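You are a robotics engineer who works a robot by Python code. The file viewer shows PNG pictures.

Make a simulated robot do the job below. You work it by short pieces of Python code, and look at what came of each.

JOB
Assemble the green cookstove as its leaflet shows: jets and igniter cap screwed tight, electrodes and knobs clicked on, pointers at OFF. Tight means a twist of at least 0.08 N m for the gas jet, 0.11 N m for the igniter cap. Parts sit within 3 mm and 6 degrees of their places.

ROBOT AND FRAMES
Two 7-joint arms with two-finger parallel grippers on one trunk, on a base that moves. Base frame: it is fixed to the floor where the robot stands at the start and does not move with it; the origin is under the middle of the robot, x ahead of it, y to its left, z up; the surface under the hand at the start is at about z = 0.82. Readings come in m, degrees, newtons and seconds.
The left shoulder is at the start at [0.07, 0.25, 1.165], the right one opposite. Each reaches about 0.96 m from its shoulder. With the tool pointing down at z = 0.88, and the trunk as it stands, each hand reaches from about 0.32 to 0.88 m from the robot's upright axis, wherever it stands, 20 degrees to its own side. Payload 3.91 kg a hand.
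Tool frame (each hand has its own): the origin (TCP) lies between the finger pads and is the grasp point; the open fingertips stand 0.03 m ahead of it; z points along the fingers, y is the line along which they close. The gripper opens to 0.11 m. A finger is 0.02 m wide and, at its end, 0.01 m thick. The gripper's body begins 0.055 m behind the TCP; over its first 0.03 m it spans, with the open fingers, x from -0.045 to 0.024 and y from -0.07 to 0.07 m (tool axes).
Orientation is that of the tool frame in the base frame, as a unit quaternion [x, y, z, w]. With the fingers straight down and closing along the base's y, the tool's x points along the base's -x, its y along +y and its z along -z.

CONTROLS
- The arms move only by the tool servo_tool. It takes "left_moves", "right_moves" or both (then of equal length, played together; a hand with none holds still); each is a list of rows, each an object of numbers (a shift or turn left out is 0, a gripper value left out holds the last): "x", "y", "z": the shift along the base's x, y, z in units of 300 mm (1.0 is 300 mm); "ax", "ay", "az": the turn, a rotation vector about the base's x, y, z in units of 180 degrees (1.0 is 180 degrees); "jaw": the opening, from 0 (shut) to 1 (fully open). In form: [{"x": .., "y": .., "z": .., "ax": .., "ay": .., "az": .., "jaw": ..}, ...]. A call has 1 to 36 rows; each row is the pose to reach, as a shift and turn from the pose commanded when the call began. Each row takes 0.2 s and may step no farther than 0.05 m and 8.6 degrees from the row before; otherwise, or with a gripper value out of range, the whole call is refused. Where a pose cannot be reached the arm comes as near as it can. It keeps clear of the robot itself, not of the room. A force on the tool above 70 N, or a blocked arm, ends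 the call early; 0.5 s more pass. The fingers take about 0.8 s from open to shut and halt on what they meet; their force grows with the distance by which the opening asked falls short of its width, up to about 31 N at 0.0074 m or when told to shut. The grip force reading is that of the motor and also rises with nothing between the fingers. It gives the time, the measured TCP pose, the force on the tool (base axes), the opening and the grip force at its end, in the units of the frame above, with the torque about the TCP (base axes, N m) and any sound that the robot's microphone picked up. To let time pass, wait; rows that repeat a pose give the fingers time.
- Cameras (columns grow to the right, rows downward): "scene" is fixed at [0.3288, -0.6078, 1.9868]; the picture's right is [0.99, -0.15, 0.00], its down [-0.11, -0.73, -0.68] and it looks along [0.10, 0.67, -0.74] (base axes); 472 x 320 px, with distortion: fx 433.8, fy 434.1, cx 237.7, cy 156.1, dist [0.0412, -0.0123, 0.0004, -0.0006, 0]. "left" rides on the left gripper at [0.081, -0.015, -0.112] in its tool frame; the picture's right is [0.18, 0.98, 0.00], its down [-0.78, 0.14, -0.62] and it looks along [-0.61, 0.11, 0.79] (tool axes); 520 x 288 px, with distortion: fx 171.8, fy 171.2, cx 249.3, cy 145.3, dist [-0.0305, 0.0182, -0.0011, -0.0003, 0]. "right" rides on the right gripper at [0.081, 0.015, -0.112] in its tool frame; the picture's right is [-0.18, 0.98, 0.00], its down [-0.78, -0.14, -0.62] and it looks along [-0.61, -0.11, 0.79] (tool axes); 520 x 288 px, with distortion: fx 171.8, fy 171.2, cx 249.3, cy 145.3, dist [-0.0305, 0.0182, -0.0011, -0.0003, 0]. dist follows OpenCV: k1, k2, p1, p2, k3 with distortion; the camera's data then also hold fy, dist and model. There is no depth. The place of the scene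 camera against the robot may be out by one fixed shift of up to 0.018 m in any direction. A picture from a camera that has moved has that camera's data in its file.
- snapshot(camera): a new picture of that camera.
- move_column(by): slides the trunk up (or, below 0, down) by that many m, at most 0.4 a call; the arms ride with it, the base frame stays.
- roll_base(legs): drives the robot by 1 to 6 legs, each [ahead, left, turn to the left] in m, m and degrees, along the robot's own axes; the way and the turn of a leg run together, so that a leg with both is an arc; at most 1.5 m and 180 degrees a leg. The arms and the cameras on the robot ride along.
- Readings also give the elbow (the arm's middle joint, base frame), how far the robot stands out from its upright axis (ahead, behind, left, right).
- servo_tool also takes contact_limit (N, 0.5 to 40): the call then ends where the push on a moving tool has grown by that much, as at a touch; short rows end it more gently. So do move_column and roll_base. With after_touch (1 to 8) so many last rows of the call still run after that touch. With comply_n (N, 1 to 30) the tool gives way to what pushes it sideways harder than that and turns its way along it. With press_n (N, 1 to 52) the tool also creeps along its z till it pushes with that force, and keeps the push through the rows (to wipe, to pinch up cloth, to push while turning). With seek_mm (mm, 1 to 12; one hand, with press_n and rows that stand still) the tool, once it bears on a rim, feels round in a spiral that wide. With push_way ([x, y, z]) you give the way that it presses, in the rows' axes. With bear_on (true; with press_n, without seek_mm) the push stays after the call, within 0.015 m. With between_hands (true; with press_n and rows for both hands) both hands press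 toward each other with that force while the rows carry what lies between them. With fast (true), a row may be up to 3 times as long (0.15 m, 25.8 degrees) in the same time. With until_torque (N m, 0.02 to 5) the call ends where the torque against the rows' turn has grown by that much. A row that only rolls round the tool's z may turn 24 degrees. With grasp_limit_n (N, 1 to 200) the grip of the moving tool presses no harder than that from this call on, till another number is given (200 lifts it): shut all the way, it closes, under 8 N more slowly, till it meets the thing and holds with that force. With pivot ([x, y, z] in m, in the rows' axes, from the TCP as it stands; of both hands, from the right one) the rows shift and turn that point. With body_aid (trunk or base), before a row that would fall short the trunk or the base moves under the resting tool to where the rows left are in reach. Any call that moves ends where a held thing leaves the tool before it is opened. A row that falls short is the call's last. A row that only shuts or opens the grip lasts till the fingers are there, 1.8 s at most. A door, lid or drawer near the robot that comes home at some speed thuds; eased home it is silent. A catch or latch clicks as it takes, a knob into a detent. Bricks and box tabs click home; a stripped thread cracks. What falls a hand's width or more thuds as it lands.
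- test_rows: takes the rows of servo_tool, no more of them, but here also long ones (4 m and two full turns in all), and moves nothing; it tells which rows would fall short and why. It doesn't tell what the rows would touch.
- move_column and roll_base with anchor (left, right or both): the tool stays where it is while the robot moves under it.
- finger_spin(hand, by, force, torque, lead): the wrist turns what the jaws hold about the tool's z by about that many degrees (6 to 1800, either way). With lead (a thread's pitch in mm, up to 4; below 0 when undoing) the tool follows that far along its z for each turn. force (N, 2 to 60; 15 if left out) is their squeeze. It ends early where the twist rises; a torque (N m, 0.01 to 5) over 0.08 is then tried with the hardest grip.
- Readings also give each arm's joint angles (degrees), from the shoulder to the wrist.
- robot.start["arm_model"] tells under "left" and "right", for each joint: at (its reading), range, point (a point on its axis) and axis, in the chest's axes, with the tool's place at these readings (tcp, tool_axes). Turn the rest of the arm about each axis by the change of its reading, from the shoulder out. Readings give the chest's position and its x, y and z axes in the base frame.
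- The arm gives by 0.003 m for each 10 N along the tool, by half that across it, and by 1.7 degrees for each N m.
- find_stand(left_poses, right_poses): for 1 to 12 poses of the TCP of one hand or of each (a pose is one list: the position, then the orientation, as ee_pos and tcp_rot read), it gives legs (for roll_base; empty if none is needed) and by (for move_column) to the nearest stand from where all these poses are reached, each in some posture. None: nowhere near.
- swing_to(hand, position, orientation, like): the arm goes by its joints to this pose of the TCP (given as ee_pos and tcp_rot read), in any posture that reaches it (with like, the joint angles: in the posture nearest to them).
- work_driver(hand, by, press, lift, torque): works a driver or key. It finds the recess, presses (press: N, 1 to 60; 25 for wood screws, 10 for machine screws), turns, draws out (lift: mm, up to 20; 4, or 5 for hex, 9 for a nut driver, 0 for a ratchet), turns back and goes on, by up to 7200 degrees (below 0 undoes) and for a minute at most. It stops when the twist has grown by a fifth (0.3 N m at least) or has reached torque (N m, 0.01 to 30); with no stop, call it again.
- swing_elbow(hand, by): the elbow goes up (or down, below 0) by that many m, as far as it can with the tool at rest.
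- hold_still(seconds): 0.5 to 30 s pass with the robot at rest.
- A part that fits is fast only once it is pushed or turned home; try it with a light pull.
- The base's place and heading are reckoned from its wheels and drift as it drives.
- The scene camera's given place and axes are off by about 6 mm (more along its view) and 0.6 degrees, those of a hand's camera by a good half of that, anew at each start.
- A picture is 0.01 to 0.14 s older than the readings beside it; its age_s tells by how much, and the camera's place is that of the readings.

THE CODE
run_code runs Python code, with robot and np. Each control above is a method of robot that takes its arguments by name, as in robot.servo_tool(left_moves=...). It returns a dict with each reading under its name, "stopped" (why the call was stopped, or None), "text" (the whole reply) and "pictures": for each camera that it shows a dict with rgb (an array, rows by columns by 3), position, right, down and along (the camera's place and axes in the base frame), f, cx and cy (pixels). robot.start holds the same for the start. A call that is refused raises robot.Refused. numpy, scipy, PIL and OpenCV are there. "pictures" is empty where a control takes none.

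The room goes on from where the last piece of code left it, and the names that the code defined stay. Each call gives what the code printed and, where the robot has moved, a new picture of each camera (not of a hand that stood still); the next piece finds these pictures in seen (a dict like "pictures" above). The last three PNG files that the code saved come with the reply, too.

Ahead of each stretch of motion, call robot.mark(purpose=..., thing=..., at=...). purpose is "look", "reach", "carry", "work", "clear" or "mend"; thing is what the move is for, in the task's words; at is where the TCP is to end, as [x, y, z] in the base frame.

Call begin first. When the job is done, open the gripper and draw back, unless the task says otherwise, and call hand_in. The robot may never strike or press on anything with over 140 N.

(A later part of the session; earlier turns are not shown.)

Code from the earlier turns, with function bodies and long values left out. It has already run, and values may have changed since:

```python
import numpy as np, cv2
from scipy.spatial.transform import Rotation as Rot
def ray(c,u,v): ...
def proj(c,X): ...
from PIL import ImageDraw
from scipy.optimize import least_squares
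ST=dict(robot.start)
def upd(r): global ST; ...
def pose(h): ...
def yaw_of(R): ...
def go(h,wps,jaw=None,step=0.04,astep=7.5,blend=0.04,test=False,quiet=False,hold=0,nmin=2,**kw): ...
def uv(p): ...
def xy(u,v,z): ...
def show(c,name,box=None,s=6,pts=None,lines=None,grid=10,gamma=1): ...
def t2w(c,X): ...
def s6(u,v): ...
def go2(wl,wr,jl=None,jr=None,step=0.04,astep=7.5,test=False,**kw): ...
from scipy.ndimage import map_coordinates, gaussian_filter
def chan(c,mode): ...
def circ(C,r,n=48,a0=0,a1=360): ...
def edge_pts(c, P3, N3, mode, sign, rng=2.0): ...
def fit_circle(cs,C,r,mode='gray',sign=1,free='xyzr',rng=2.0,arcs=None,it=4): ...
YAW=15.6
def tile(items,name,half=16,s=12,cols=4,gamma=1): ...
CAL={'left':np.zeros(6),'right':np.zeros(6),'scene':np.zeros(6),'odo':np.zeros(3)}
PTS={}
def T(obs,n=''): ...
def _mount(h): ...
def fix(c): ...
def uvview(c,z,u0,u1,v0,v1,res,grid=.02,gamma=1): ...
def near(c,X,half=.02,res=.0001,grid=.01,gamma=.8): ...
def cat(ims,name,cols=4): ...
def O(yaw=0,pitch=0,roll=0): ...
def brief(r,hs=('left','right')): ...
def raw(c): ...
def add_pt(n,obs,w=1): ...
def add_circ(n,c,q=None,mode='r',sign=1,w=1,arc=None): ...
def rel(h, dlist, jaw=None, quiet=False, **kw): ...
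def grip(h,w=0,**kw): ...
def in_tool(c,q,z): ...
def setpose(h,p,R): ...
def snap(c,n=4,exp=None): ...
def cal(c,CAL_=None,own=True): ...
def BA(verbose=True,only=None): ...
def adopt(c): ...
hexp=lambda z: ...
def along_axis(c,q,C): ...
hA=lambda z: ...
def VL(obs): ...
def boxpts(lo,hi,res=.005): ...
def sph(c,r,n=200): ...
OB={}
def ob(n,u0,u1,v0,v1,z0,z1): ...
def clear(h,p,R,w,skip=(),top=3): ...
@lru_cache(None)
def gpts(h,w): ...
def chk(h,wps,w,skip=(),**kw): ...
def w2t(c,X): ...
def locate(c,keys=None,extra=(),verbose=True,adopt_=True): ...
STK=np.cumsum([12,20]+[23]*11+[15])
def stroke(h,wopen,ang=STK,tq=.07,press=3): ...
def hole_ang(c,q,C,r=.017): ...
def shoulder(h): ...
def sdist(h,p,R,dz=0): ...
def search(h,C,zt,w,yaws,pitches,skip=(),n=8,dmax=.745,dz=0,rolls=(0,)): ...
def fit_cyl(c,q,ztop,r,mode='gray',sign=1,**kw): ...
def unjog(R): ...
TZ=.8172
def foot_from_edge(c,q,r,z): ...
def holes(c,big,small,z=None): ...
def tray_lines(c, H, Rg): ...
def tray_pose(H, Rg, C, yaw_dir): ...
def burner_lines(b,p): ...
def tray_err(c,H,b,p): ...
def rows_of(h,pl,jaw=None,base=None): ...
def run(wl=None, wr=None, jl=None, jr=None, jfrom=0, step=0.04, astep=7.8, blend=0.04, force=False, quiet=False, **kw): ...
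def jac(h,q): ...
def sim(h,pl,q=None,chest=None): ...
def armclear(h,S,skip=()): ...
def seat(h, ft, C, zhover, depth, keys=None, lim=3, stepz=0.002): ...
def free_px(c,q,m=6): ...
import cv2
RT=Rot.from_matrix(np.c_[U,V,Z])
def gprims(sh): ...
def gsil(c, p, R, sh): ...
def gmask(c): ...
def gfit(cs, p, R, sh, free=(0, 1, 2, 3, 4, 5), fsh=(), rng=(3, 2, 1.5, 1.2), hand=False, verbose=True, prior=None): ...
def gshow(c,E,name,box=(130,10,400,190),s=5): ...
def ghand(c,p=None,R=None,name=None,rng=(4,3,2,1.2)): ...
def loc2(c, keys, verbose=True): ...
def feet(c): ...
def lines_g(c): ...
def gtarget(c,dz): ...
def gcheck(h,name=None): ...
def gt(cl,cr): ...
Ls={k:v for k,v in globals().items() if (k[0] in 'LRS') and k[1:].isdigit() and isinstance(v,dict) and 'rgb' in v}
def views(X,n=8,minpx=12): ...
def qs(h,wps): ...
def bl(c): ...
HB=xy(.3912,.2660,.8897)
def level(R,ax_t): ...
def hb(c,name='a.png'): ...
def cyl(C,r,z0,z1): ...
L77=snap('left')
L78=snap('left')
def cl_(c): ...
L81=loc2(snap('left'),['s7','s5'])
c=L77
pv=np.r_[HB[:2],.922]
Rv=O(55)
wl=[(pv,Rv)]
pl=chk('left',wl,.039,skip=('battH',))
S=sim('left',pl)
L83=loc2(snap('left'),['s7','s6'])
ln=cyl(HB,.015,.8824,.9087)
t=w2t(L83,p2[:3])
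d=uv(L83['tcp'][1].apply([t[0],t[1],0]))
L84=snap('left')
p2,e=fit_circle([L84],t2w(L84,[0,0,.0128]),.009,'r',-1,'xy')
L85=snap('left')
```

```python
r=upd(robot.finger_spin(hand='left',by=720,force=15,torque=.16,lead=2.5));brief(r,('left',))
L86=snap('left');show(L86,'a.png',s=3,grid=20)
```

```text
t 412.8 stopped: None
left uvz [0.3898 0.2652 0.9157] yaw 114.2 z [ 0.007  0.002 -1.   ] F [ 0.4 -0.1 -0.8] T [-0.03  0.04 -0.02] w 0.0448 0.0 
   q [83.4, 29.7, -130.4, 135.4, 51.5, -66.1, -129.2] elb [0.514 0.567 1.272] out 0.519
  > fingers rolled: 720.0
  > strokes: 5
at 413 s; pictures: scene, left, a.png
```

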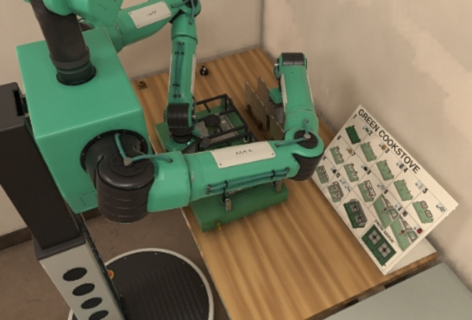

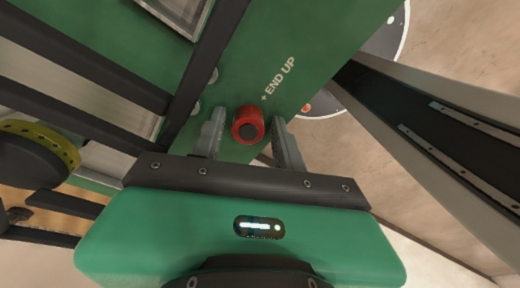

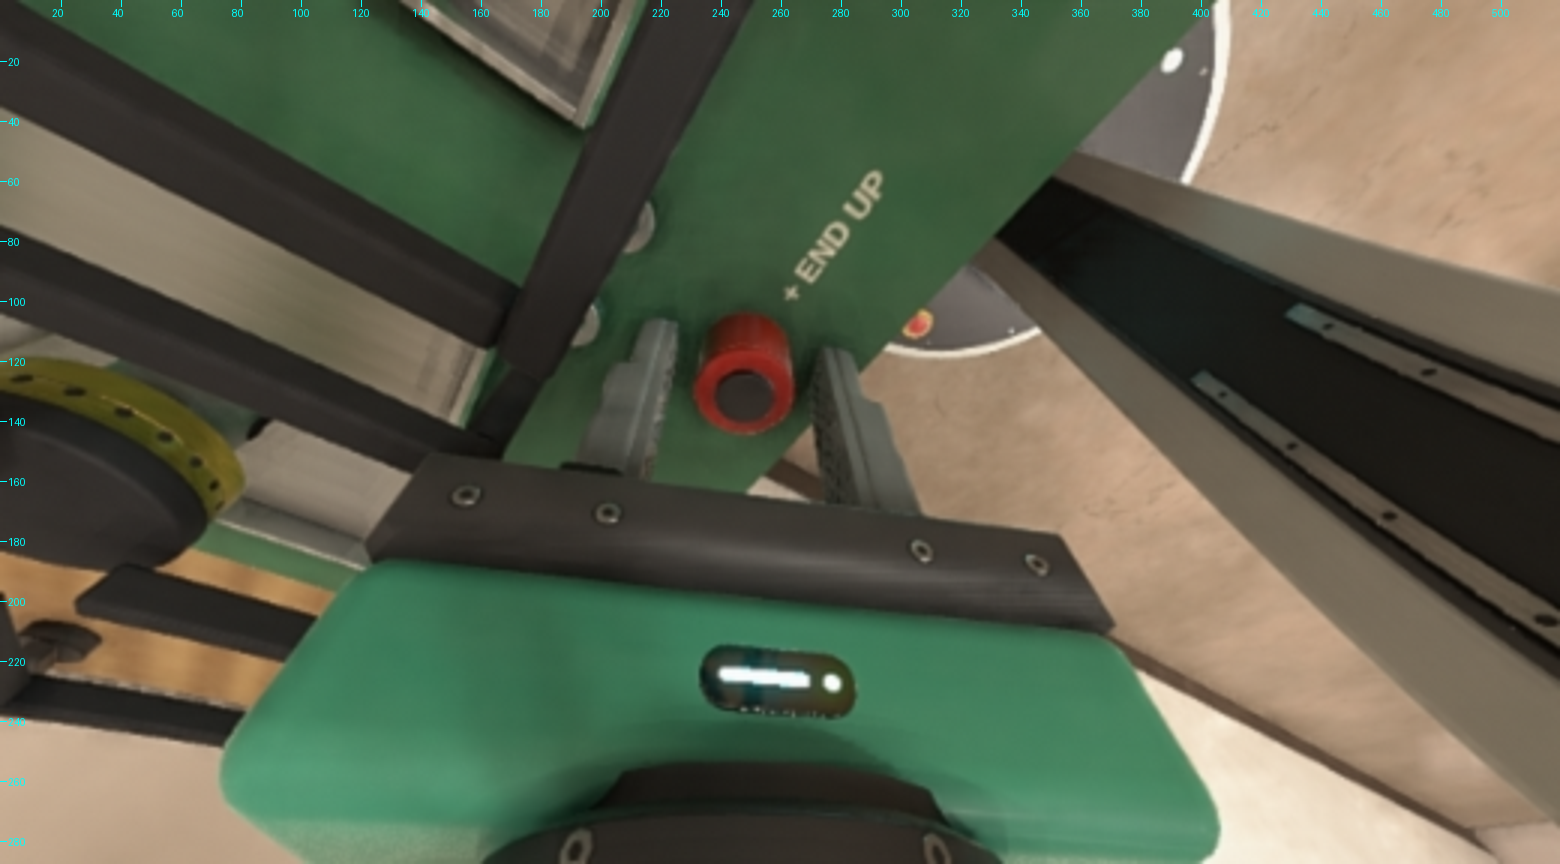

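```python
print(r['text'])
for nm,c in(('83',L83),('84',L84),('85',L85),('86',L86)):
    p2,e=fit_circle([c],np.r_[HB[:2],.908],.009,'r',-1,'xy',rng=3);p2,e=fit_circle([c],p2[:3],.009,'r',-1,'xyr')
    q=proj(c,p2[:3])[0];o,d=ray(c,*q);s=((HB-o)[:2]@d[:2])/(d[:2]@d[:2]);print(nm,q.round(2),'z at axis',(o+d*s)[2].round(4),'miss',uv(o+d*s-HB)[:2].round(4),'r',p2[3].round(4),e,uv(c['tcp'][0]))
cat([show(c,None,(222,85,282,150),8,gamma=.6) for c in(L84,L85,L86)],'a.png',3)
```

```text
time: 412.8
left_ee_pos: [0.3041, 0.3603, 0.9157]
left_tcp_rot: [0.906, -0.424, 0.002, -0.003]
left_force: [0.4, 0.0, -0.8]
left_mean force: [0.18, -0.4, -0.15]
left_ft_torque: [-0.04, 0.03, -0.02]
left_grip_width: 0.0448
left_grip_force: 0.0
left_joint angles: [83.4, 29.7, -130.4, 135.4, 51.5, -66.1, -129.2]
left_elbow: [0.3424, 0.6847, 1.2722]
right_ee_pos: [0.6455, 0.4059, 1.0287]
right_tcp_rot: [0.605, 0.796, 0.001, -0.003]
right_force: [0.1, 0.4, 0.4]
right_mean force: [-0.12, -0.17, 0.15]
right_ft_torque: [-0.03, 0.0, 0.0]
right_grip_width: 0.0298
right_grip_force: 0.0
right_joint angles: [77.5, 2.7, -86.6, 68.8, -102.6, 87.7, -23.9]
right_elbow: [0.5684, 0.0369, 1.2416]
trunk travel left (down, up): [-0.762, 0.178]
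robot x, y, heading: [0.0577, 0.155, 15.6]
stands out: [0.691, 0.29, 0.519, 0.319]
chest position: [0.0615, 0.1569, 1.324]
chest axes: [[0.9627, 0.2705, -0.0041], [-0.2705, 0.9627, -0.001], [0.0037, 0.002, 1.0]]
fingers rolled: 720.0
strokes: 5
83 [250.02 130.64] z at axis 0.9088 miss [-0.0007  0.0003] r 0.0094 0.31 [0.3915 0.2642 0.9236]
84 [248.14 130.62] z at axis 0.9085 miss [-0.0017  0.0008] r 0.0093 0.32 [0.3897 0.2669 0.9209]
85 [248.06 130.8 ] z at axis 0.9064 miss [-0.001  -0.0007] r 0.0091 0.31 [0.3902 0.2653 0.9185]
86 [247.49 131.92] z at axis 0.9042 miss [-0.0009 -0.0006] r 0.0089 0.28 [0.3901 0.2647 0.9156]
at 413 s; pictures: a.png
```

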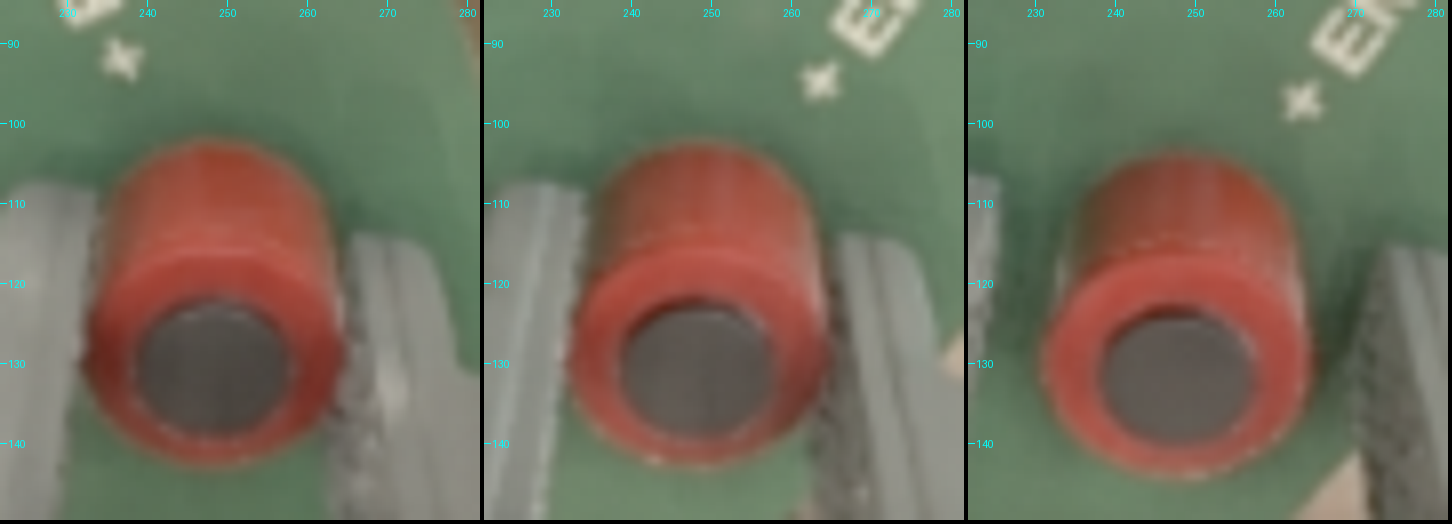

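```python
r=upd(robot.finger_spin(hand='left',by=360,force=15,torque=.16,lead=1.5));brief(r,('left',))
L87=snap('left');show(L87,'a.png',s=3,grid=20)
c=L87;p2,e=fit_circle([c],np.r_[HB[:2],.904],.009,'r',-1,'xy',rng=3)
q=proj(c,p2[:3])[0];o,d=ray(c,*q);s=((HB-o)[:2]@d[:2])/(d[:2]@d[:2]);print(q.round(2),'z at axis',(o+d*s)[2].round(4))
```

```text
t 432.8 stopped: the twist at the wrist rose to the torque asked for
left uvz [0.3904 0.2673 0.9154] yaw -119.5 z [-0.001 -0.003 -1.   ] F [-0.2 -0.4 -0.2] T [ 0.02 -0.03  0.03] w 0.0449 0.1 
   q [58.2, 40.7, -103.4, 135.3, 48.4, -84.9, -20.0] elb [0.43  0.628 1.157] out 0.573
  > fingers rolled: 44.0
  > strokes: 3
  > stopped: the twist at the wrist rose to the torque asked for
[248.53 132.04] z at axis 0.9041
at 433 s; pictures: scene, left, a.png
```

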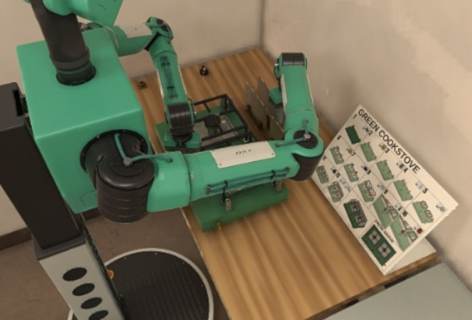

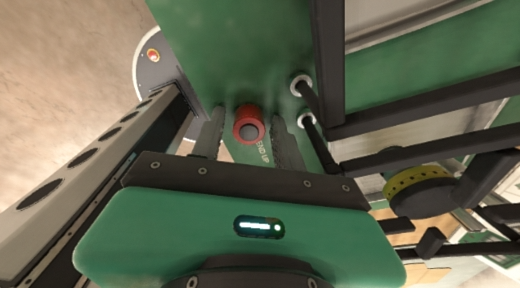

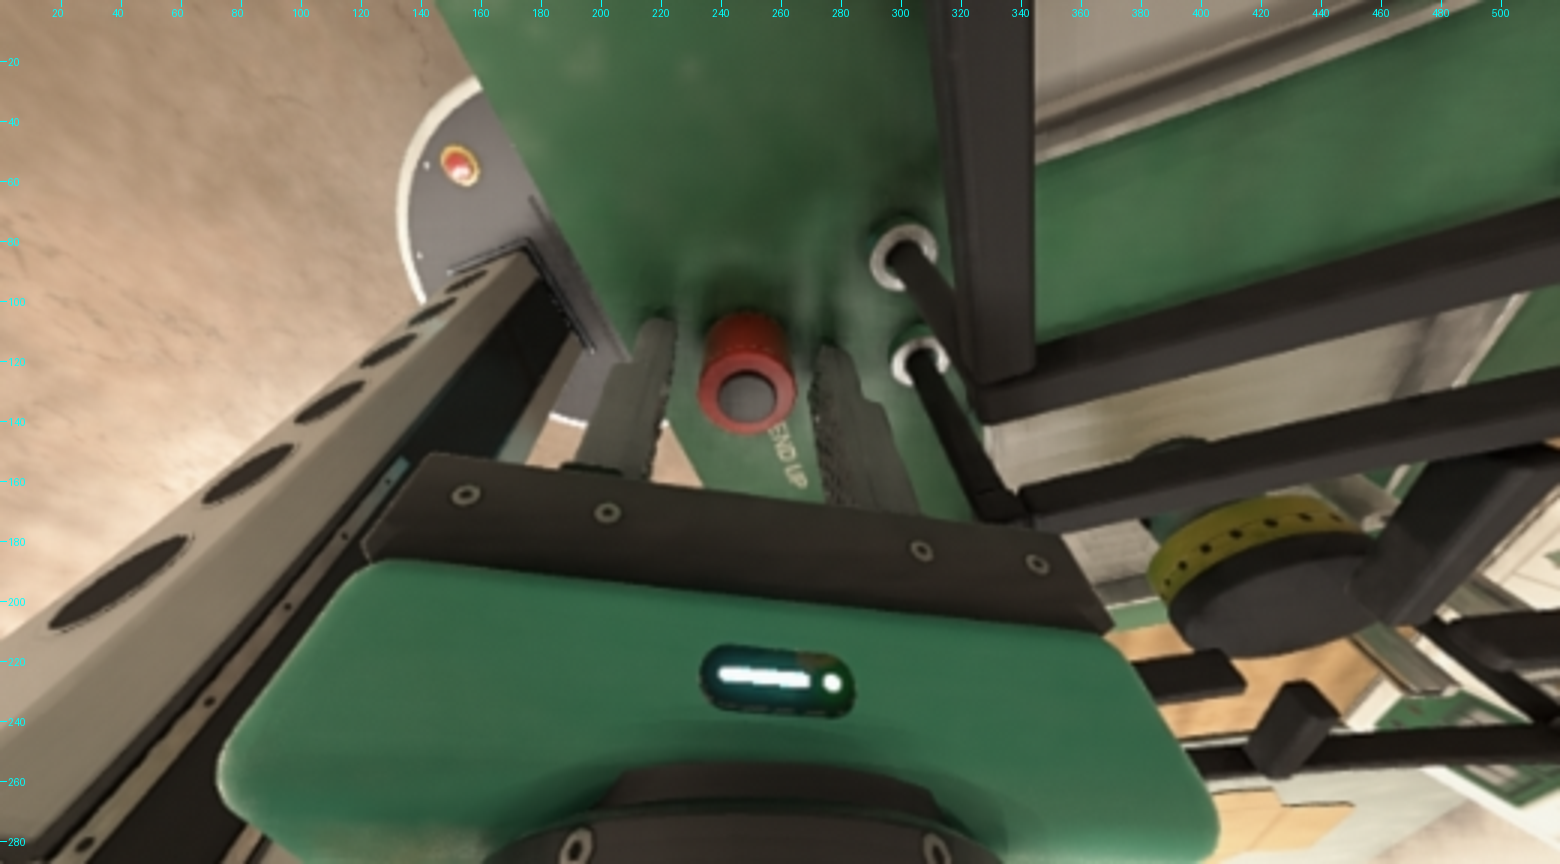

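```python
def boxe(lo,hi,n=9):
    P=[];lo=np.array(lo,float);hi=np.array(hi,float)
    for a in range(3):
        b,c=[k for k in range(3) if k!=a]
        for s in(lo[b],hi[b]):
            for t in(lo[c],hi[c]):
                for w in np.linspace(0,1,n):
                    x=np.zeros(3);x[a]=lo[a]+w*(hi[a]-lo[a]);x[b]=s;x[c]=t;P.append(np.r_[x,1. if .1<w<.9 else 0.])
    return np.array(P)
def cyle(r,z0,z1,n=48):
    t=np.arange(n)*2*np.pi/n;return np.vstack([np.c_[r*np.cos(t),r*np.sin(t),np.full(n,z),np.ones(n)] for z in(z0,z1)])
def kprims(sh):
    r,hb_,L,W,H,m0,m1,mw=sh
    mk=boxe([m0,-mw,H],[m1,mw,H+1e-5],7)
    return [(cyle(r,0,hb_),1),(boxe([-L,-W,hb_],[L,W,H]),1),(mk,-1)]
def mfit(cs,prims,p,R,sh,free=(0,1,5),fsh=(),rng=(3,2,1.5,1.2),hand=False,verbose=True,ch=1,mask=True):
    sh=np.array(sh,float);p=np.array(p,float)
    W=(lambda c,p,R:(t2w(c,p),c['tcp'][1]*R)) if hand else (lambda c,p,R:(p,R))
    for rg in rng:
        E=[]
        for c in cs:
            pw,Rw=W(c,p,R);PR=prims(sh);Q=[proj(c,pw+Rw.apply(P[:,:3])) for P,s in PR];Hs=[cv2.convexHull(q.astype(np.float32)) for q in Q];rec=[]
            cc=dict(c);cc.setdefault('w',.05);gm=gmask(cc) if mask else np.zeros((288,520));img=np.asarray(c['rgb'],float)[...,ch]
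            for i,((P,sg),q,Hh) in enumerate(zip(PR,Q,Hs)):
                hp=Hh[:,0].astype(float);ed=np.roll(hp,-1,0)-hp;L=np.linalg.norm(ed,axis=1)+1e-9;nn=np.c_[ed[:,1],-ed[:,0]]/L[:,None];nn*=np.sign(((hp-hp.mean(0))*nn).sum(1))[:,None]
                D=((q[:,None]-hp[None])*nn[None]).sum(2)
                for k in np.where((D.max(1)>-.02)&(P[:,3]>0))[0]:
                    n=nn[(D[k]>-.02)&(L>.05)].mean(0) if((D[k]>-.02)&(L>.05)).any() else None
                    if n is None or np.linalg.norm(n)<.97: continue
                    n=n/np.linalg.norm(n);x=q[k]
                    if not(4<x[0]<515 and 4<x[1]<283) or gm[int(x[1]),int(x[0])]: continue
                    if sg>0 and any(cv2.pointPolygonTest(Hs[j],tuple(map(float,x+n)),True)>-1 for j in range(len(PR)) if j!=i and PR[j][1]>0): continue
                    s=np.arange(-rg-.5,rg+.51,.1);Y=x+s[:,None]*n;pr=map_coordinates(img,[Y[:,1],Y[:,0]],order=1,mode='nearest');g=(pr[10:]-pr[:-10])*sg
                    j=g.argmax()
                    if g[j]<6: continue
                    gg=np.maximum(g-.6*g[j],0);
                    if gg[0]>0 and gg[-1]>0 or j in(0,len(g)-1): continue
                    rec.append((i,k,*(x+n*(gg@s[5:-5])/gg.sum()),*n,min(g[j]/25,1)))
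            E.append(np.array(rec).reshape(-1,7))
        def ap(x):
            d=np.zeros(6);d[list(free)]=x[:len(free)];s2=sh.copy();s2[list(fsh)]+=x[len(free):]
            return p+R.apply(d[:3]),R*Rot.from_rotvec(d[3:]),s2
        def res(x):
            p2,R2,s2=ap(x);PR=prims(s2);out=[]
            for c,e in zip(cs,E):
                if not len(e): continue
                pw,Rw=W(c,p2,R2);X=np.array([PR[int(i)][0][int(k),:3] for i,k in e[:,:2]]);out.append(((proj(c,pw+Rw.apply(X))-e[:,2:4])*e[:,4:6]).sum(1)*e[:,6])
            return np.concatenate(out)
        o=least_squares(res,np.zeros(len(free)+len(fsh)),loss='soft_l1',f_scale=.3,x_scale=1e-3);p,R,sh=ap(o.x)
    if verbose:
        cov=np.linalg.pinv(o.jac.T@o.jac)*np.mean(o.fun**2);print('n',len(o.fun),'rms %.2f'%np.sqrt(np.mean(o.fun**2)),'sd',(np.sqrt(np.diag(cov))*1000).round(2))
    return p,R,sh,E
def mshow(c,prims,p,R,sh,E=None,half=36,s=6,gamma=.55,ctr=None):
    q=proj(c,p+R.apply([0,0,.012]) if ctr is None else ctr)[0].round();box=(q[0]-half,q[1]-half,q[0]+half,q[1]+half);im=show(c,None,box,s,gamma=gamma);d=ImageDraw.Draw(im)
    f=lambda q:((q[0]-box[0]+.5)*s-.5,(q[1]-box[1]+.5)*s-.5)
    for P,sg in prims(sh):
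        h=cv2.convexHull(proj(c,p+R.apply(P[:,:3])).astype(np.float32))[:,0];d.line([f(x) for x in np.r_[h,h[:1]]],fill=(255,0,255))
    if E is not None:
        for e in E: x,y=f(e[2:4]);d.ellipse([x-1,y-1,x+1,y+1],fill=(0,255,0))
    return im
RZ=lambda a:RT*Rot.from_euler('z',a,degrees=True)
yawT=lambda R:(RT.inv()*R).as_euler('ZYX',degrees=True).round(2)
KS0=[.02,.01,.018,.006,.028,.001,.0155,.0015]
cs=[cal(Ls[k]) for k in('L27','L26','L53','L33','L39','L52')]
pKA,RKA,KS,E=mfit(cs,kprims,xy(.6565,.785,TZ),RZ(-95),KS0,fsh=range(8),rng=(4,3,2,1.5));print(uv(pKA),yawT(RKA),KS)
ims=[mshow(c,kprims,pKA,RKA,KS,e,half=42 if i==0 else 32,s=4 if i==0 else 5) for i,(c,e) in enumerate(zip(cs,E))]
cs=[L77,L78]
pKB,RKB,_,E=mfit(cs,kprims,xy(.919,.525,TZ),RZ(-90),KS,rng=(5,4,3,2,1.5));print(uv(pKB),yawT(RKB))
ims+=[mshow(c,kprims,pKB,RKB,KS,e,half=42,s=4) for c,e in zip(cs,E)];cat(ims,'a.png',4)
Ls={k:v for k,v in globals().items() if (k[0] in 'LRS') and k[1:].isdigit() and isinstance(v,dict) and 'rgb' in v}
it=[]
for k in('kL','kR'):
    vs=views(PTS[k],8);print([(a,b) for a,b,c in vs]);it+=[(cal(Ls[b]),PTS[k]-[0,0,.005]) for a,b,c in vs]
tile(it,'b.png',half=12,s=14,gamma=.7)
```

```text
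n 551 rms 0.51 sd [0.16 0.07 7.57 0.11 0.32 0.29 0.2  0.13 0.25 0.22 0.06]
[0.6567 0.7872 0.8172] [-96.38   0.     0.  ] [0.0201 0.0115 0.0176 0.0055 0.0274 0.0027 0.0174 0.0017]
n 179 rms 0.43 sd [ 0.08  0.12 13.66]
[0.922  0.5271 0.8172] [-86.1   0.    0. ]
[(1.37, 'L7'), (1.37, 'L8'), (1.13, 'L6'), (1.07, 'L9'), (1.07, 'L10'), (0.72, 'L81'), (0.69, 'L80'), (0.29, 'S0')]
[(1.68, 'L17'), (1.55, 'L20'), (1.08, 'L16'), (0.92, 'L15'), (0.91, 'L14'), (0.86, 'L11'), (0.61, 'R29'), (0.32, 'S0')]
at 433 s; pictures: a.png, b.png
```

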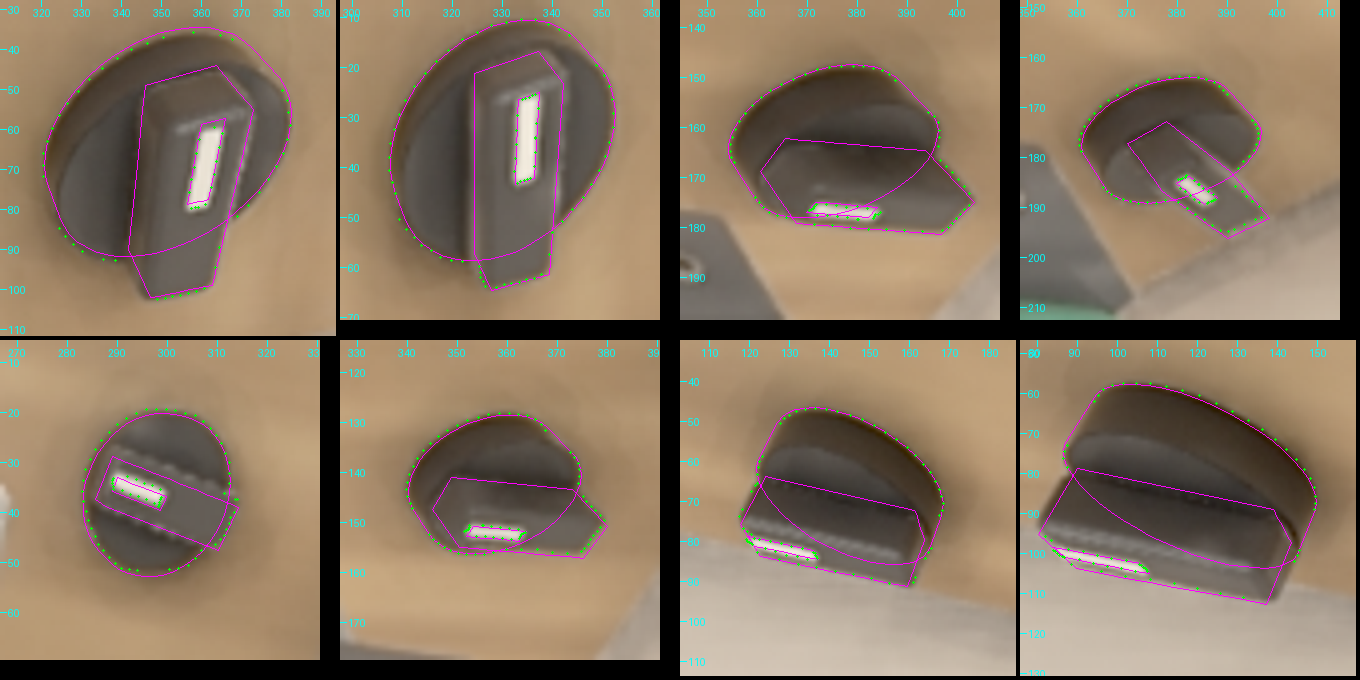

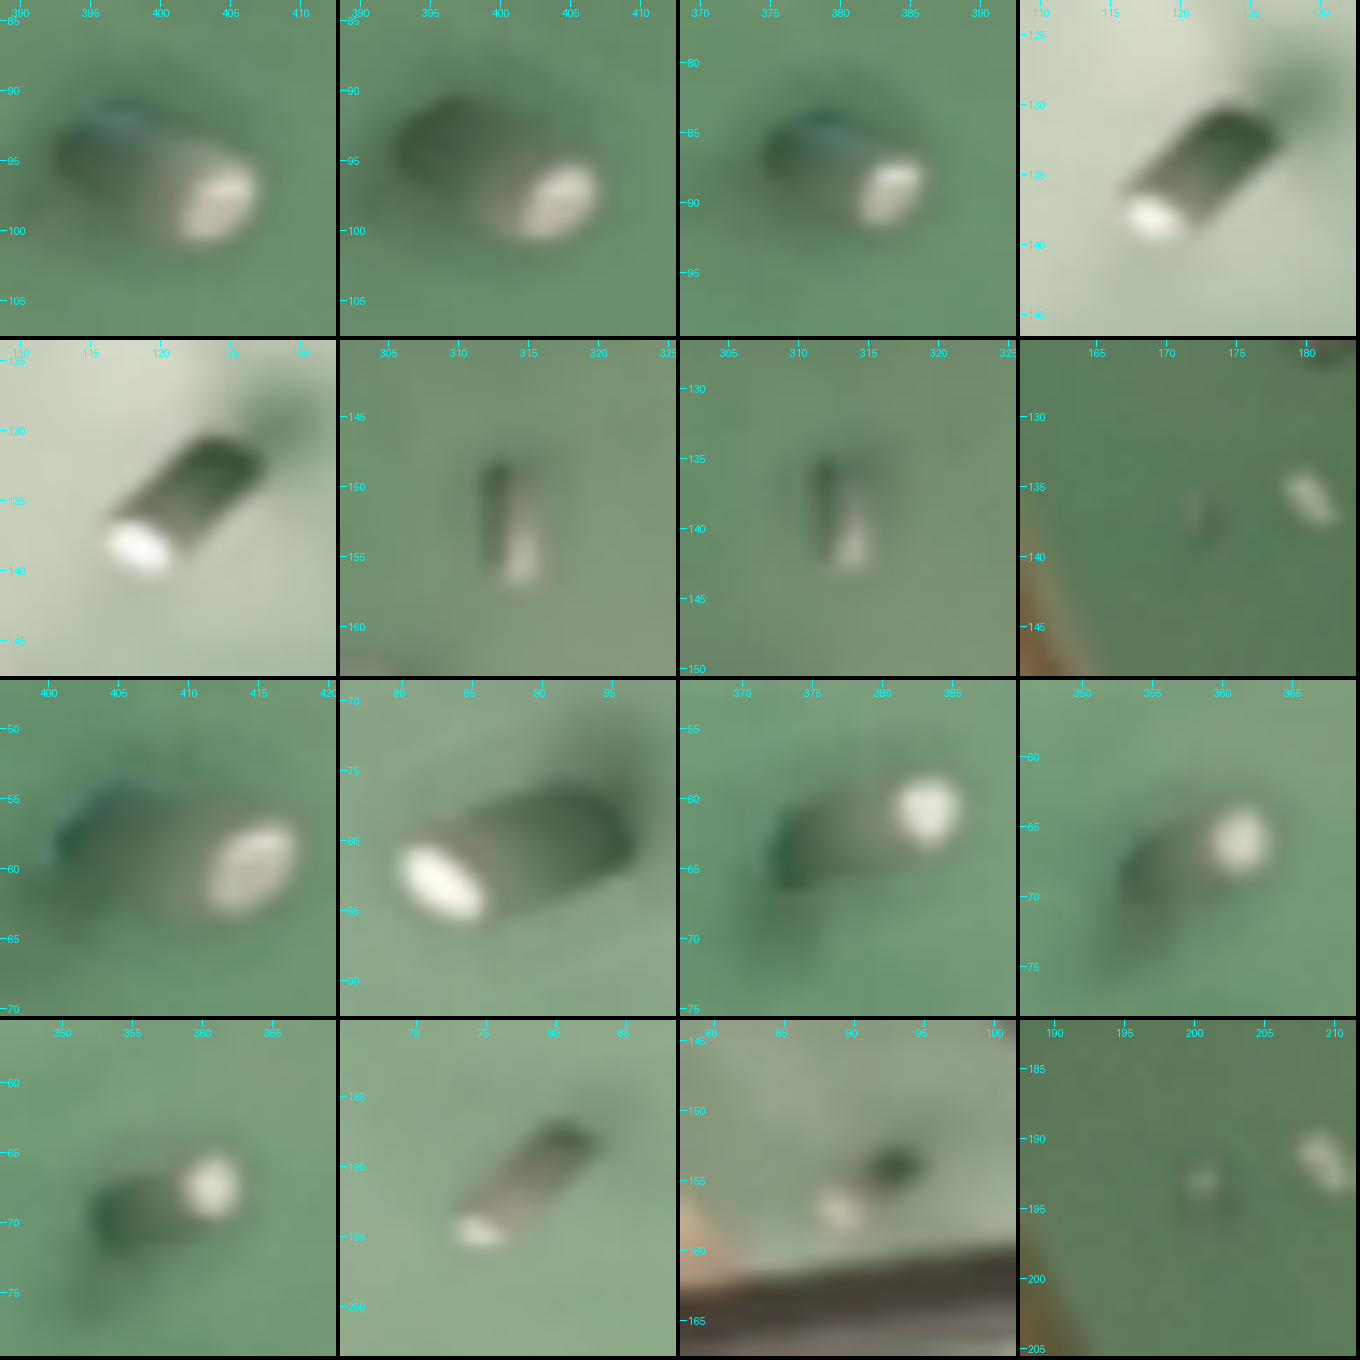

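```python
OB.pop('red',None);ob('battH',.376,.406,.251,.281,.8,.907);ob('knobB',.902,.942,.507,.547,.8,.846);ob('knobA',.636,.677,.767,.807,.8,.846)
KS=np.array([.02,.0118,.018,.0057,.0276,.0025,.0174,.0017])
p0,R0=pose('left');RA_=O(-186.4);pa=np.r_[pKA[:2],TZ+.0145+.0325]
wl=[(p0+[0,0,.045],O(-122,3)),(xy(.40,.262,1.015),O(-135,12)),(xy(.50,.42,1.025),O(-160,5)),(xy(.64,.74,.97),O(-184)),(pa+[0,0,.045],RA_)]
pl=chk('left',wl,.045,blend=.03);S=sim('left',pl);print(armclear('left',S),S[-1][0].round(),min(sdist('left',*x) for x in pl));go('left',wl,blend=.03,test=True)
print(clear('left',pa,RA_,.05,('knobA',)))
CB=np.r_[pKB[:2],TZ+.0205]
search('left',CB,.029,.05,[-176,-180],[-24,-26,-28,-30,-32,-34],skip=('knobB',),n=12,dmax=.76)
for k in('kL','kR'):
    search('left',np.r_[PTS[k][:2],.879+.0205],.029,.044,[-90],[0,-26,-28,-30,-32],n=12)
```

```text
20 rows; min clearance [(0.001, 'tips', 'battH', 0), (0.0102, 'fing', 'gR', 1), (0.0157, 'tips', 'gR', 2)]
[(0.01, 'elbow', 'wallL', 16), (0.021, 'elbow', 'wallL', 17)] [ 114.   -0. -131.    4.  163.  115. -131.] 0.3026775981261321
20 left hand would fall short: row 18, 19, 20 (row 18: joint 7 at its end (1 is at the shoulder); short by 0.034 m and 2.0 degrees; another posture of the arm reaches the last pose; with body_aid the robot looks for a place from which the rows are in reach)
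[(0.0176, 'wrist', 'wallL'), (0.0195, 'rail', 'wallL'), (0.0204, 'body', 'wallL')]
(0.0145, -180, -30, 0, np.float64(0.726), [(0.0145, 'box', 'back'), (0.016, 'cam', 'wallB'), (0.0195, 'wrist', 'back')])
(0.0144, -176, -30, 0, np.float64(0.724), [(0.0144, 'box', 'back'), (0.0171, 'cam', 'wallB'), (0.0194, 'wrist', 'back')])
(0.011, -176, -28, 0, np.float64(0.729), [(0.011, 'cam', 'wallB'), (0.0182, 'box', 'back'), (0.0251, 'wrist', 'back')])
(0.0109, -180, -32, 0, np.float64(0.721), [(0.0109, 'box', 'back'), (0.014, 'wrist', 'back'), (0.0221, 'cam', 'wallB')])
(0.0108, -176, -32, 0, np.float64(0.72), [(0.0108, 'box', 'back'), (0.0139, 'wrist', 'back'), (0.0232, 'cam', 'wallB')])
(0.0099, -180, -28, 0, np.float64(0.73), [(0.0099, 'cam', 'wallB'), (0.0183, 'box', 'back'), (0.0251, 'wrist', 'back')])
(0.0074, -180, -34, 0, np.float64(0.718), [(0.0074, 'box', 'back'), (0.0091, 'wrist', 'back'), (0.0282, 'cam', 'wallB')])
(0.0073, -176, -34, 0, np.float64(0.716), [(0.0073, 'box', 'back'), (0.0087, 'wrist', 'back'), (0.0293, 'cam', 'wallB')])
(0.005, -176, -26, 0, np.float64(0.734), [(0.005, 'cam', 'wallB'), (0.0225, 'box', 'back'), (0.0299, 'tips', 'wallB')])
(0.0039, -180, -26, 0, np.float64(0.735), [(0.0039, 'cam', 'wallB'), (0.0226, 'box', 'back'), (0.0305, 'wrist', 'back')])
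(-0.0011, -176, -24, 0, np.float64(0.739), [(-0.0011, 'cam', 'wallB'), (0.0272, 'box', 'back'), (0.0298, 'tips', 'wallB')])
(-0.0023, -180, -24, 0, np.float64(0.74), [(-0.0023, 'cam', 'wallB'), (0.0273, 'box', 'back'), (0.0323, 'tips', 'wallB')])
(0.0113, -90, 0, 0, np.float64(0.305), [(0.0113, 'fing', 'gL'), (0.0173, 'tips', 'gL'), (0.0195, 'tips', 'stove')])
(0.0036, -90, -26, 0, np.float64(0.328), [(0.0036, 'rail', 'gL'), (0.0113, 'fing', 'gL'), (0.0155, 'tips', 'stove')])
(0.0015, -90, -28, 0, np.float64(0.332), [(0.0015, 'rail', 'gL'), (0.0113, 'fing', 'gL'), (0.0153, 'tips', 'stove')])
(-0.0006, -90, -30, 0, np.float64(0.337), [(-0.0006, 'rail', 'gL'), (0.0113, 'fing', 'gL'), (0.0145, 'body', 'gL')])
(-0.0028, -90, -32, 0, np.float64(0.341), [(-0.0028, 'rail', 'gL'), (0.0113, 'fing', 'gL'), (0.0119, 'body', 'gL')])
(0.0111, -90, 0, 0, np.float64(0.397), [(0.0111, 'fing', 'gR'), (0.0171, 'tips', 'gR'), (0.0195, 'tips', 'stove')])
(0.0036, -90, -26, 0, np.float64(0.475), [(0.0036, 'rail', 'gR'), (0.0111, 'fing', 'gR'), (0.0155, 'tips', 'stove')])
(0.0015, -90, -28, 0, np.float64(0.481), [(0.0015, 'rail', 'gR'), (0.0111, 'fing', 'gR'), (0.0153, 'tips', 'stove')])
(0.0014, -90, -30, 0, np.float64(0.488), [(0.0014, 'rail', 'gR'), (0.0111, 'fing', 'gR'), (0.015, 'tips', 'stove')])
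(-0.0003, -90, -32, 0, np.float64(0.495), [(-0.0003, 'rail', 'gR'), (0.0111, 'fing', 'gR'), (0.0148, 'tips', 'stove')])
at 433 s; pictures: scene
```

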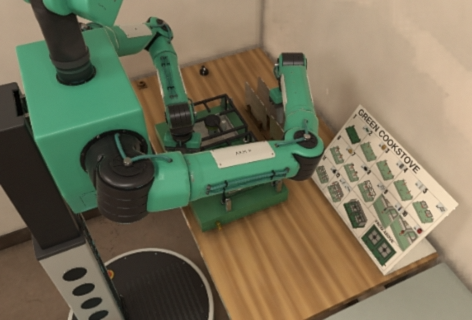

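```python
def ik7(h,p,R,ez,q0):
    Ac=np.array(ST['chest axes']).T;pc=np.array(ST['chest position']);pt=Ac.T@(p-pc);Rt=Ac.T@R.as_matrix()
    def res(q):
        Tt,Aq,J,Pp=jac(h,q);return np.r_[pt-Tt,.3*Rot.from_matrix(Rt@Aq.T).as_rotvec(),(pc+Ac@Pp[3])[2]-ez]
    o=least_squares(res,np.array(q0,float),x_scale=10);Pp=jac(h,o.x)[3]
    return o.x.round(),round(float(np.abs(o.fun).max()),4),uv(pc+Ac@Pp[3]).round(3)
RB_=O(-176,-30);pbk=CB-RB_.apply([0,0,.029])
for nm,p,R,q0 in(('A-186',pa,RA_,[70,70,-95,80,80,-50,-170]),('A84',pa,O(83.6),[70,70,-95,80,80,-50,90]),('B-176',pbk,RB_,[62,34,-80,45,77,-38,-170]),
   ('kL90',xy(.39,.403,.925),O(90),[41,68,-84,139,48,-79,164]),('kL-180',xy(.39,.403,.925),O(-180),[69,66,-115,139,49,-70,-98]),('kR-180',xy(.39,.128,.925),O(-180),[78,11,-118,124,62,-73,-60]),
   ('kR-90l',xy(.39,.113,.925),O(-90,-30),[66,15,-107,124,57,-84,23]),('kL-90l',xy(.39,.388,.925),O(-90,-30),[59,50,-104,139,49,-73,10])):
    for ez in(1.1,1.15,1.2,1.25,1.3,1.35):
        q,e,el=ik7('left',p,R,ez,q0)
        if e<.002: print(nm,ez,q,el)
```

```text
A-186 1.1 [  27.   50.  -17.   59.   52.  -85. -200.] [0.304 0.684 1.1  ]
A-186 1.15 [  35.   58.  -40.   59.   68.  -76. -195.] [0.306 0.715 1.15 ]
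A-186 1.2 [  49.   63.  -69.   59.   83.  -67. -193.] [0.321 0.73  1.2  ]
A-186 1.25 [  69.   63. -103.   59.   99.  -58. -193.] [0.347 0.732 1.25 ]
A-186 1.3 [  88.   58. -140.   59.  122.  -47. -198.] [0.389 0.714 1.3  ]
A84 1.1 [ 27.  50. -17.  59.  52. -85.  70.] [0.304 0.684 1.1  ]
A84 1.15 [ 35.  58. -40.  59.  68. -76.  75.] [0.306 0.715 1.15 ]
A84 1.2 [ 49.  63. -69.  59.  83. -67.  77.] [0.321 0.73  1.2  ]
A84 1.25 [  69.   63. -103.   59.   99.  -58.   77.] [0.347 0.732 1.25 ]
A84 1.3 [  88.   58. -140.   59.  122.  -47.   72.] [0.389 0.714 1.3  ]
B-176 1.1 [  49.   27.  -44.   46.   42.  -51. -165.] [0.451 0.553 1.1  ]
B-176 1.15 [  59.   32.  -73.   46.   59.  -43. -156.] [0.468 0.579 1.15 ]
B-176 1.2 [  70.   33. -101.   46.   77.  -34. -150.] [0.491 0.581 1.2  ]
B-176 1.25 [  80.   28. -132.   46.  101.  -23. -150.] [0.519 0.557 1.25 ]
kL90 1.1 [  2.  57. -38. 139.  43. -95. 149.] [0.188 0.713 1.1  ]
kL90 1.15 [ 18.  65. -57. 139.  46. -87. 157.] [0.233 0.737 1.15 ]
kL90 1.2 [ 41.  68. -84. 139.  48. -79. 164.] [0.279 0.746 1.2  ]
kL90 1.25 [  67.   66. -113.  139.   49.  -71.  172.] [0.326 0.742 1.25 ]
kL90 1.3 [  87.   60. -136.  139.   49.  -62.  180.] [0.375 0.724 1.3  ]
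kL90 1.35 [  99.   51. -152.  139.   47.  -53.  190.] [0.425 0.687 1.35 ]
kL-180 1.1 [   2.   57.  -38.  139.   43.  -95. -121.] [0.188 0.713 1.1  ]
kL-180 1.15 [  18.   65.  -57.  139.   46.  -87. -113.] [0.233 0.737 1.15 ]
kL-180 1.2 [  41.   68.  -84.  139.   48.  -79. -106.] [0.279 0.746 1.2  ]
kL-180 1.25 [  67.   66. -113.  139.   49.  -71.  -98.] [0.326 0.742 1.25 ]
kL-180 1.3 [  87.   60. -136.  139.   49.  -62.  -90.] [0.374 0.724 1.3  ]
kL-180 1.35 [  99.   51. -152.  139.   47.  -53.  -80.] [0.425 0.687 1.35 ]
kR-180 1.1 [ 55.  18. -97. 124.  52. -94. -73.] [0.481 0.487 1.1  ]
kR-180 1.15 [  64.   16. -106.  124.   57.  -86.  -68.] [0.515 0.475 1.15 ]
kR-180 1.2 [  73.   13. -113.  124.   60.  -78.  -63.] [0.54  0.456 1.2  ]
kR-180 1.25 [  81.    9. -120.  124.   63.  -70.  -58.] [0.557 0.43  1.25 ]
kR-180 1.3 [  88.    4. -127.  124.   66.  -61.  -54.] [0.566 0.397 1.3  ]
kR-180 1.35 [  96.   -2. -133.  124.   68.  -52.  -49.] [0.565 0.355 1.35 ]
kR-90l 1.1 [  56.    1. -101.  108.   66. -118.   22.] [0.498 0.372 1.1  ]
kR-90l 1.15 [  65.   -1. -108.  108.   73. -109.   26.] [0.526 0.357 1.15 ]
kR-90l 1.2 [  73.   -4. -115.  108.   80. -100.   28.] [0.544 0.336 1.2  ]
kR-90l 1.25 [  81.   -8. -121.  108.   86.  -91.   29.] [0.553 0.31  1.25 ]
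kR-90l 1.3 [  88.  -13. -127.  108.   93.  -82.   29.] [0.552 0.277 1.3  ]
kR-90l 1.35 [  96.  -19. -133.  108.  100.  -71.   28.] [0.538 0.236 1.35 ]
kL-90l 1.1 [  38.   47.  -84.  134.   40. -121.   -5.] [0.346 0.661 1.1  ]
kL-90l 1.15 [  54.   46. -101.  134.   48. -113.    4.] [0.398 0.659 1.15 ]
kL-90l 1.2 [  67.   43. -116.  134.   53. -104.   11.] [0.444 0.643 1.2  ]
kL-90l 1.25 [  79.   37. -129.  134.   58.  -95.   18.] [0.485 0.613 1.25 ]
kL-90l 1.3 [  88.   30. -140.  134.   62.  -85.   23.] [0.52  0.569 1.3  ]
kL-90l 1.35 [  96.   19. -150.  134.   65.  -72.   30.] [0.547 0.505 1.35 ]
at 433 s; pictures: none, as the robot has not moved
```

```python
p0,R0=pose('left');RA_=O(83.6);pa=np.r_[pKA[:2],TZ+.015+.0325]
wl=[(p0+[0,0,.045],O(-116,3)),(xy(.40,.255,1.015),O(-100,10)),(xy(.47,.33,1.03),O(-55,0)),(xy(.56,.52,1.025),O(0)),(xy(.645,.74,.975),O(65)),(pa+[0,0,.04],RA_)]
pl=chk('left',wl,.045,blend=.03,astep=8.3);S=sim('left',pl);print(armclear('left',S),S[-1][0].round(),min(sdist('left',*x) for x in pl))
print([clear('left',p,R,.045)[0] for p,R in pl[:8]],clear('left',pa,RA_,.03,('knobA',)))
assert min(clear('left',p,R,.045,('battH',))[0][0] for p,R in pl)>.008
robot.mark(purpose='reach',thing='knob',at=[float(x) for x in wl[-1][0]])
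r=run(wl,jl=.03,jfrom=8,blend=.03,astep=8.3)
L88=snap('left')
p,R,_,E=mfit([L88],kprims,pKA,RKA,KS,rng=(4,3,2,1.5));print(uv(p),yawT(R),w2t(L88,p))
mshow(L88,kprims,p,R,KS,E[0],s=10).save('a.png')
```

```text
27 rows; min clearance [(0.0017, 'tips', 'battH', 0), (0.0103, 'fing', 'gR', 1), (0.011, 'tips', 'gR', 2)]
[(0.026, 'elbow', 'wallL', 18), (0.026, 'elbow', 'wallL', 19)] [ 56.  67. -76.  63.  86. -69.  79.] 0.2868237337070888
[(0.0017, 'tips', 'battH'), (0.0103, 'fing', 'gR'), (0.011, 'tips', 'gR'), (0.0208, 'tips', 'gR'), (0.024, 'tips', 'gL'), (0.0266, 'tips', 'gL'), (0.0294, 'tips', 'gL'), (0.0325, 'tips', 'gL')] [(0.0171, 'wrist', 'wallL'), (0.0268, 'box', 'wallL'), (0.0442, 'body', 'wallL')]
t 438.7 stopped: None
left uvz [0.6556 0.7871 0.9034] yaw 83.6 z [-0.006 -0.002 -1.   ] F [ 0.4  0.3 -0.4] T [-0.04 -0.01  0.01] w 0.03 0.1 
   q [54.7, 67.3, -74.0, 65.2, 84.9, -69.3, 80.5] elb [0.309 0.746 1.231] out 0.699
  > left joints allow a turn about the tool's z of: [250.0, -90.0]
n 93 rms 0.23 sd [0.05 0.05 5.68]
[0.6558 0.7865 0.8172] [-97.26   0.     0.  ] [-0.0002 -0.0006  0.0863]
at 439 s; pictures: scene, left, a.png
```

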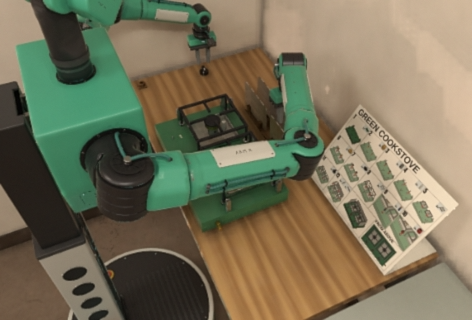

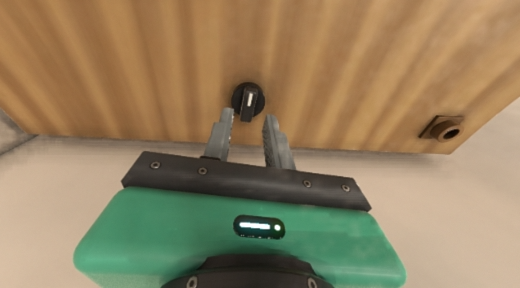

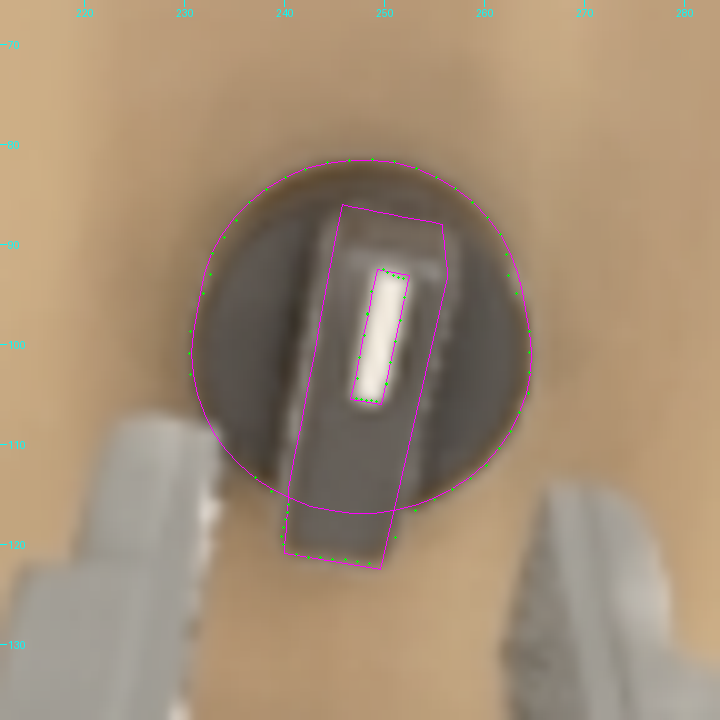

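```python
pKA2,RKA2=p,R;pa=np.r_[p[:2],TZ+.015+.0325]
robot.mark(purpose='reach',thing='knob',at=[float(x) for x in pa])
r=run([(pa,O(83.1))],step=.02,quiet=True)
r=grip('left',0,grasp_limit_n=25)
L89=snap('left')
p,R,_,E=mfit([L89],kprims,pKA2,RKA2,KS,rng=(4,3,2,1.5));print(uv(p),yawT(R),w2t(L89,p))
kh=(w2t(L89,p),L89['tcp'][1].inv()*R)
mshow(L89,kprims,p,R,KS,E[0],s=10).save('a.png')
p0,R0=pose('left');Rk=RZ(0)*kh[1].inv();pk=PTS['kR']+[0,0,.010]-Rk.apply(kh[0]);print(uv(pk),yaw_of(Rk)-YAW)
wl=[(p0+[0,0,.05],O(75)),(xy(.62,.68,1.0),O(15)),(xy(.53,.42,1.035),O(-60)),(xy(.45,.22,1.035),O(-130)),(xy(.385,.135,1.025),O(-168)),(pk,Rk)]
pl=chk('left',wl,.014,skip=('knobA',),blend=.03,astep=8.3);S=sim('left',pl);print(armclear('left',S),S[-1][0].round(),min(sdist('left',*x) for x in pl))
def boxd(X,skip=()):
    X=uv(X);return min((round(float(np.linalg.norm(np.maximum(np.maximum(lo-X,X-hi),0))),4),n) for n,(lo,hi) in OB.items() if n not in skip)
print([min(boxd(q+Rq.apply(kh[0])+.02*np.array([np.cos(t),np.sin(t),0]),('knobA',)) for t in np.arange(8)*np.pi/4) for q,Rq in pl])
go('left',wl,blend=.03,astep=8.3,test=True)
```

```text
t 441.6 stopped: None
left uvz [0.6564 0.7855 0.8653] yaw 83.2 z [-0.001 -0.003 -1.   ] F [0.4 0.8 0.3] T [ 0.01  0.01 -0.02] w 0.0129 20.4 
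   q [51.7, 64.5, -73.7, 61.2, 84.9, -65.8, 78.6] elb [0.318 0.735 1.212] out 0.698
  > left joints allow a turn about the tool's z of: [250.0, -90.0]
n 61 rms 0.19 sd [0.04 0.09 8.49]
[0.6568 0.7866 0.8172] [-96.66   0.     0.  ] [-0.0014  0.0001  0.0485]
[0.3922 0.1279 0.9473] -180.16081641416412
34 rows; min clearance [(0.0184, 'wrist', 'wallL', 0), (0.0237, 'wrist', 'wallL', 1), (0.0335, 'tips', 'gL', 15)]
[(0.023, 'elbow', 'wallL', 8), (0.023, 'elbow', 'wallL', 9)] [  65.   16. -103.  125.   59.  -88.  -67.] 0.33925463205896295
[(0.0561, 'wallL'), (0.0607, 'wallL'), (0.0744, 'wallL'), (0.0889, 'wallL'), (0.1033, 'wallL'), (0.1178, 'wallL'), (0.1323, 'wallL'), (0.1468, 'wallL'), (0.1636, 'wallL'), (0.1416, 'pSL'), (0.1156, 'pSL'), (0.0914, 'pSL'), (0.0705, 'pSL'), (0.0563, 'gL'), (0.0304, 'gL'), (0.0179, 'gL'), (0.0217, 'gL'), (0.0252, 'gL'), (0.0265, 'gL'), (0.0265, 'gL'), (0.0265, 'gL'), (0.0265, 'gL'), (0.0265, 'gL'), (0.0265, 'gL'), (0.0265, 'gL'), (0.0265, 'gR'), (0.0258, 'gR'), (0.0239, 'gR'), (0.0219, 'gR'), (0.0257, 'gR'), (0.0343, 'gR'), (0.0348, 'gR'), (0.0315, 'gR'), (0.0227, 'stove')]
34 every row is in reach
at 442 s; pictures: scene, left, a.png
```

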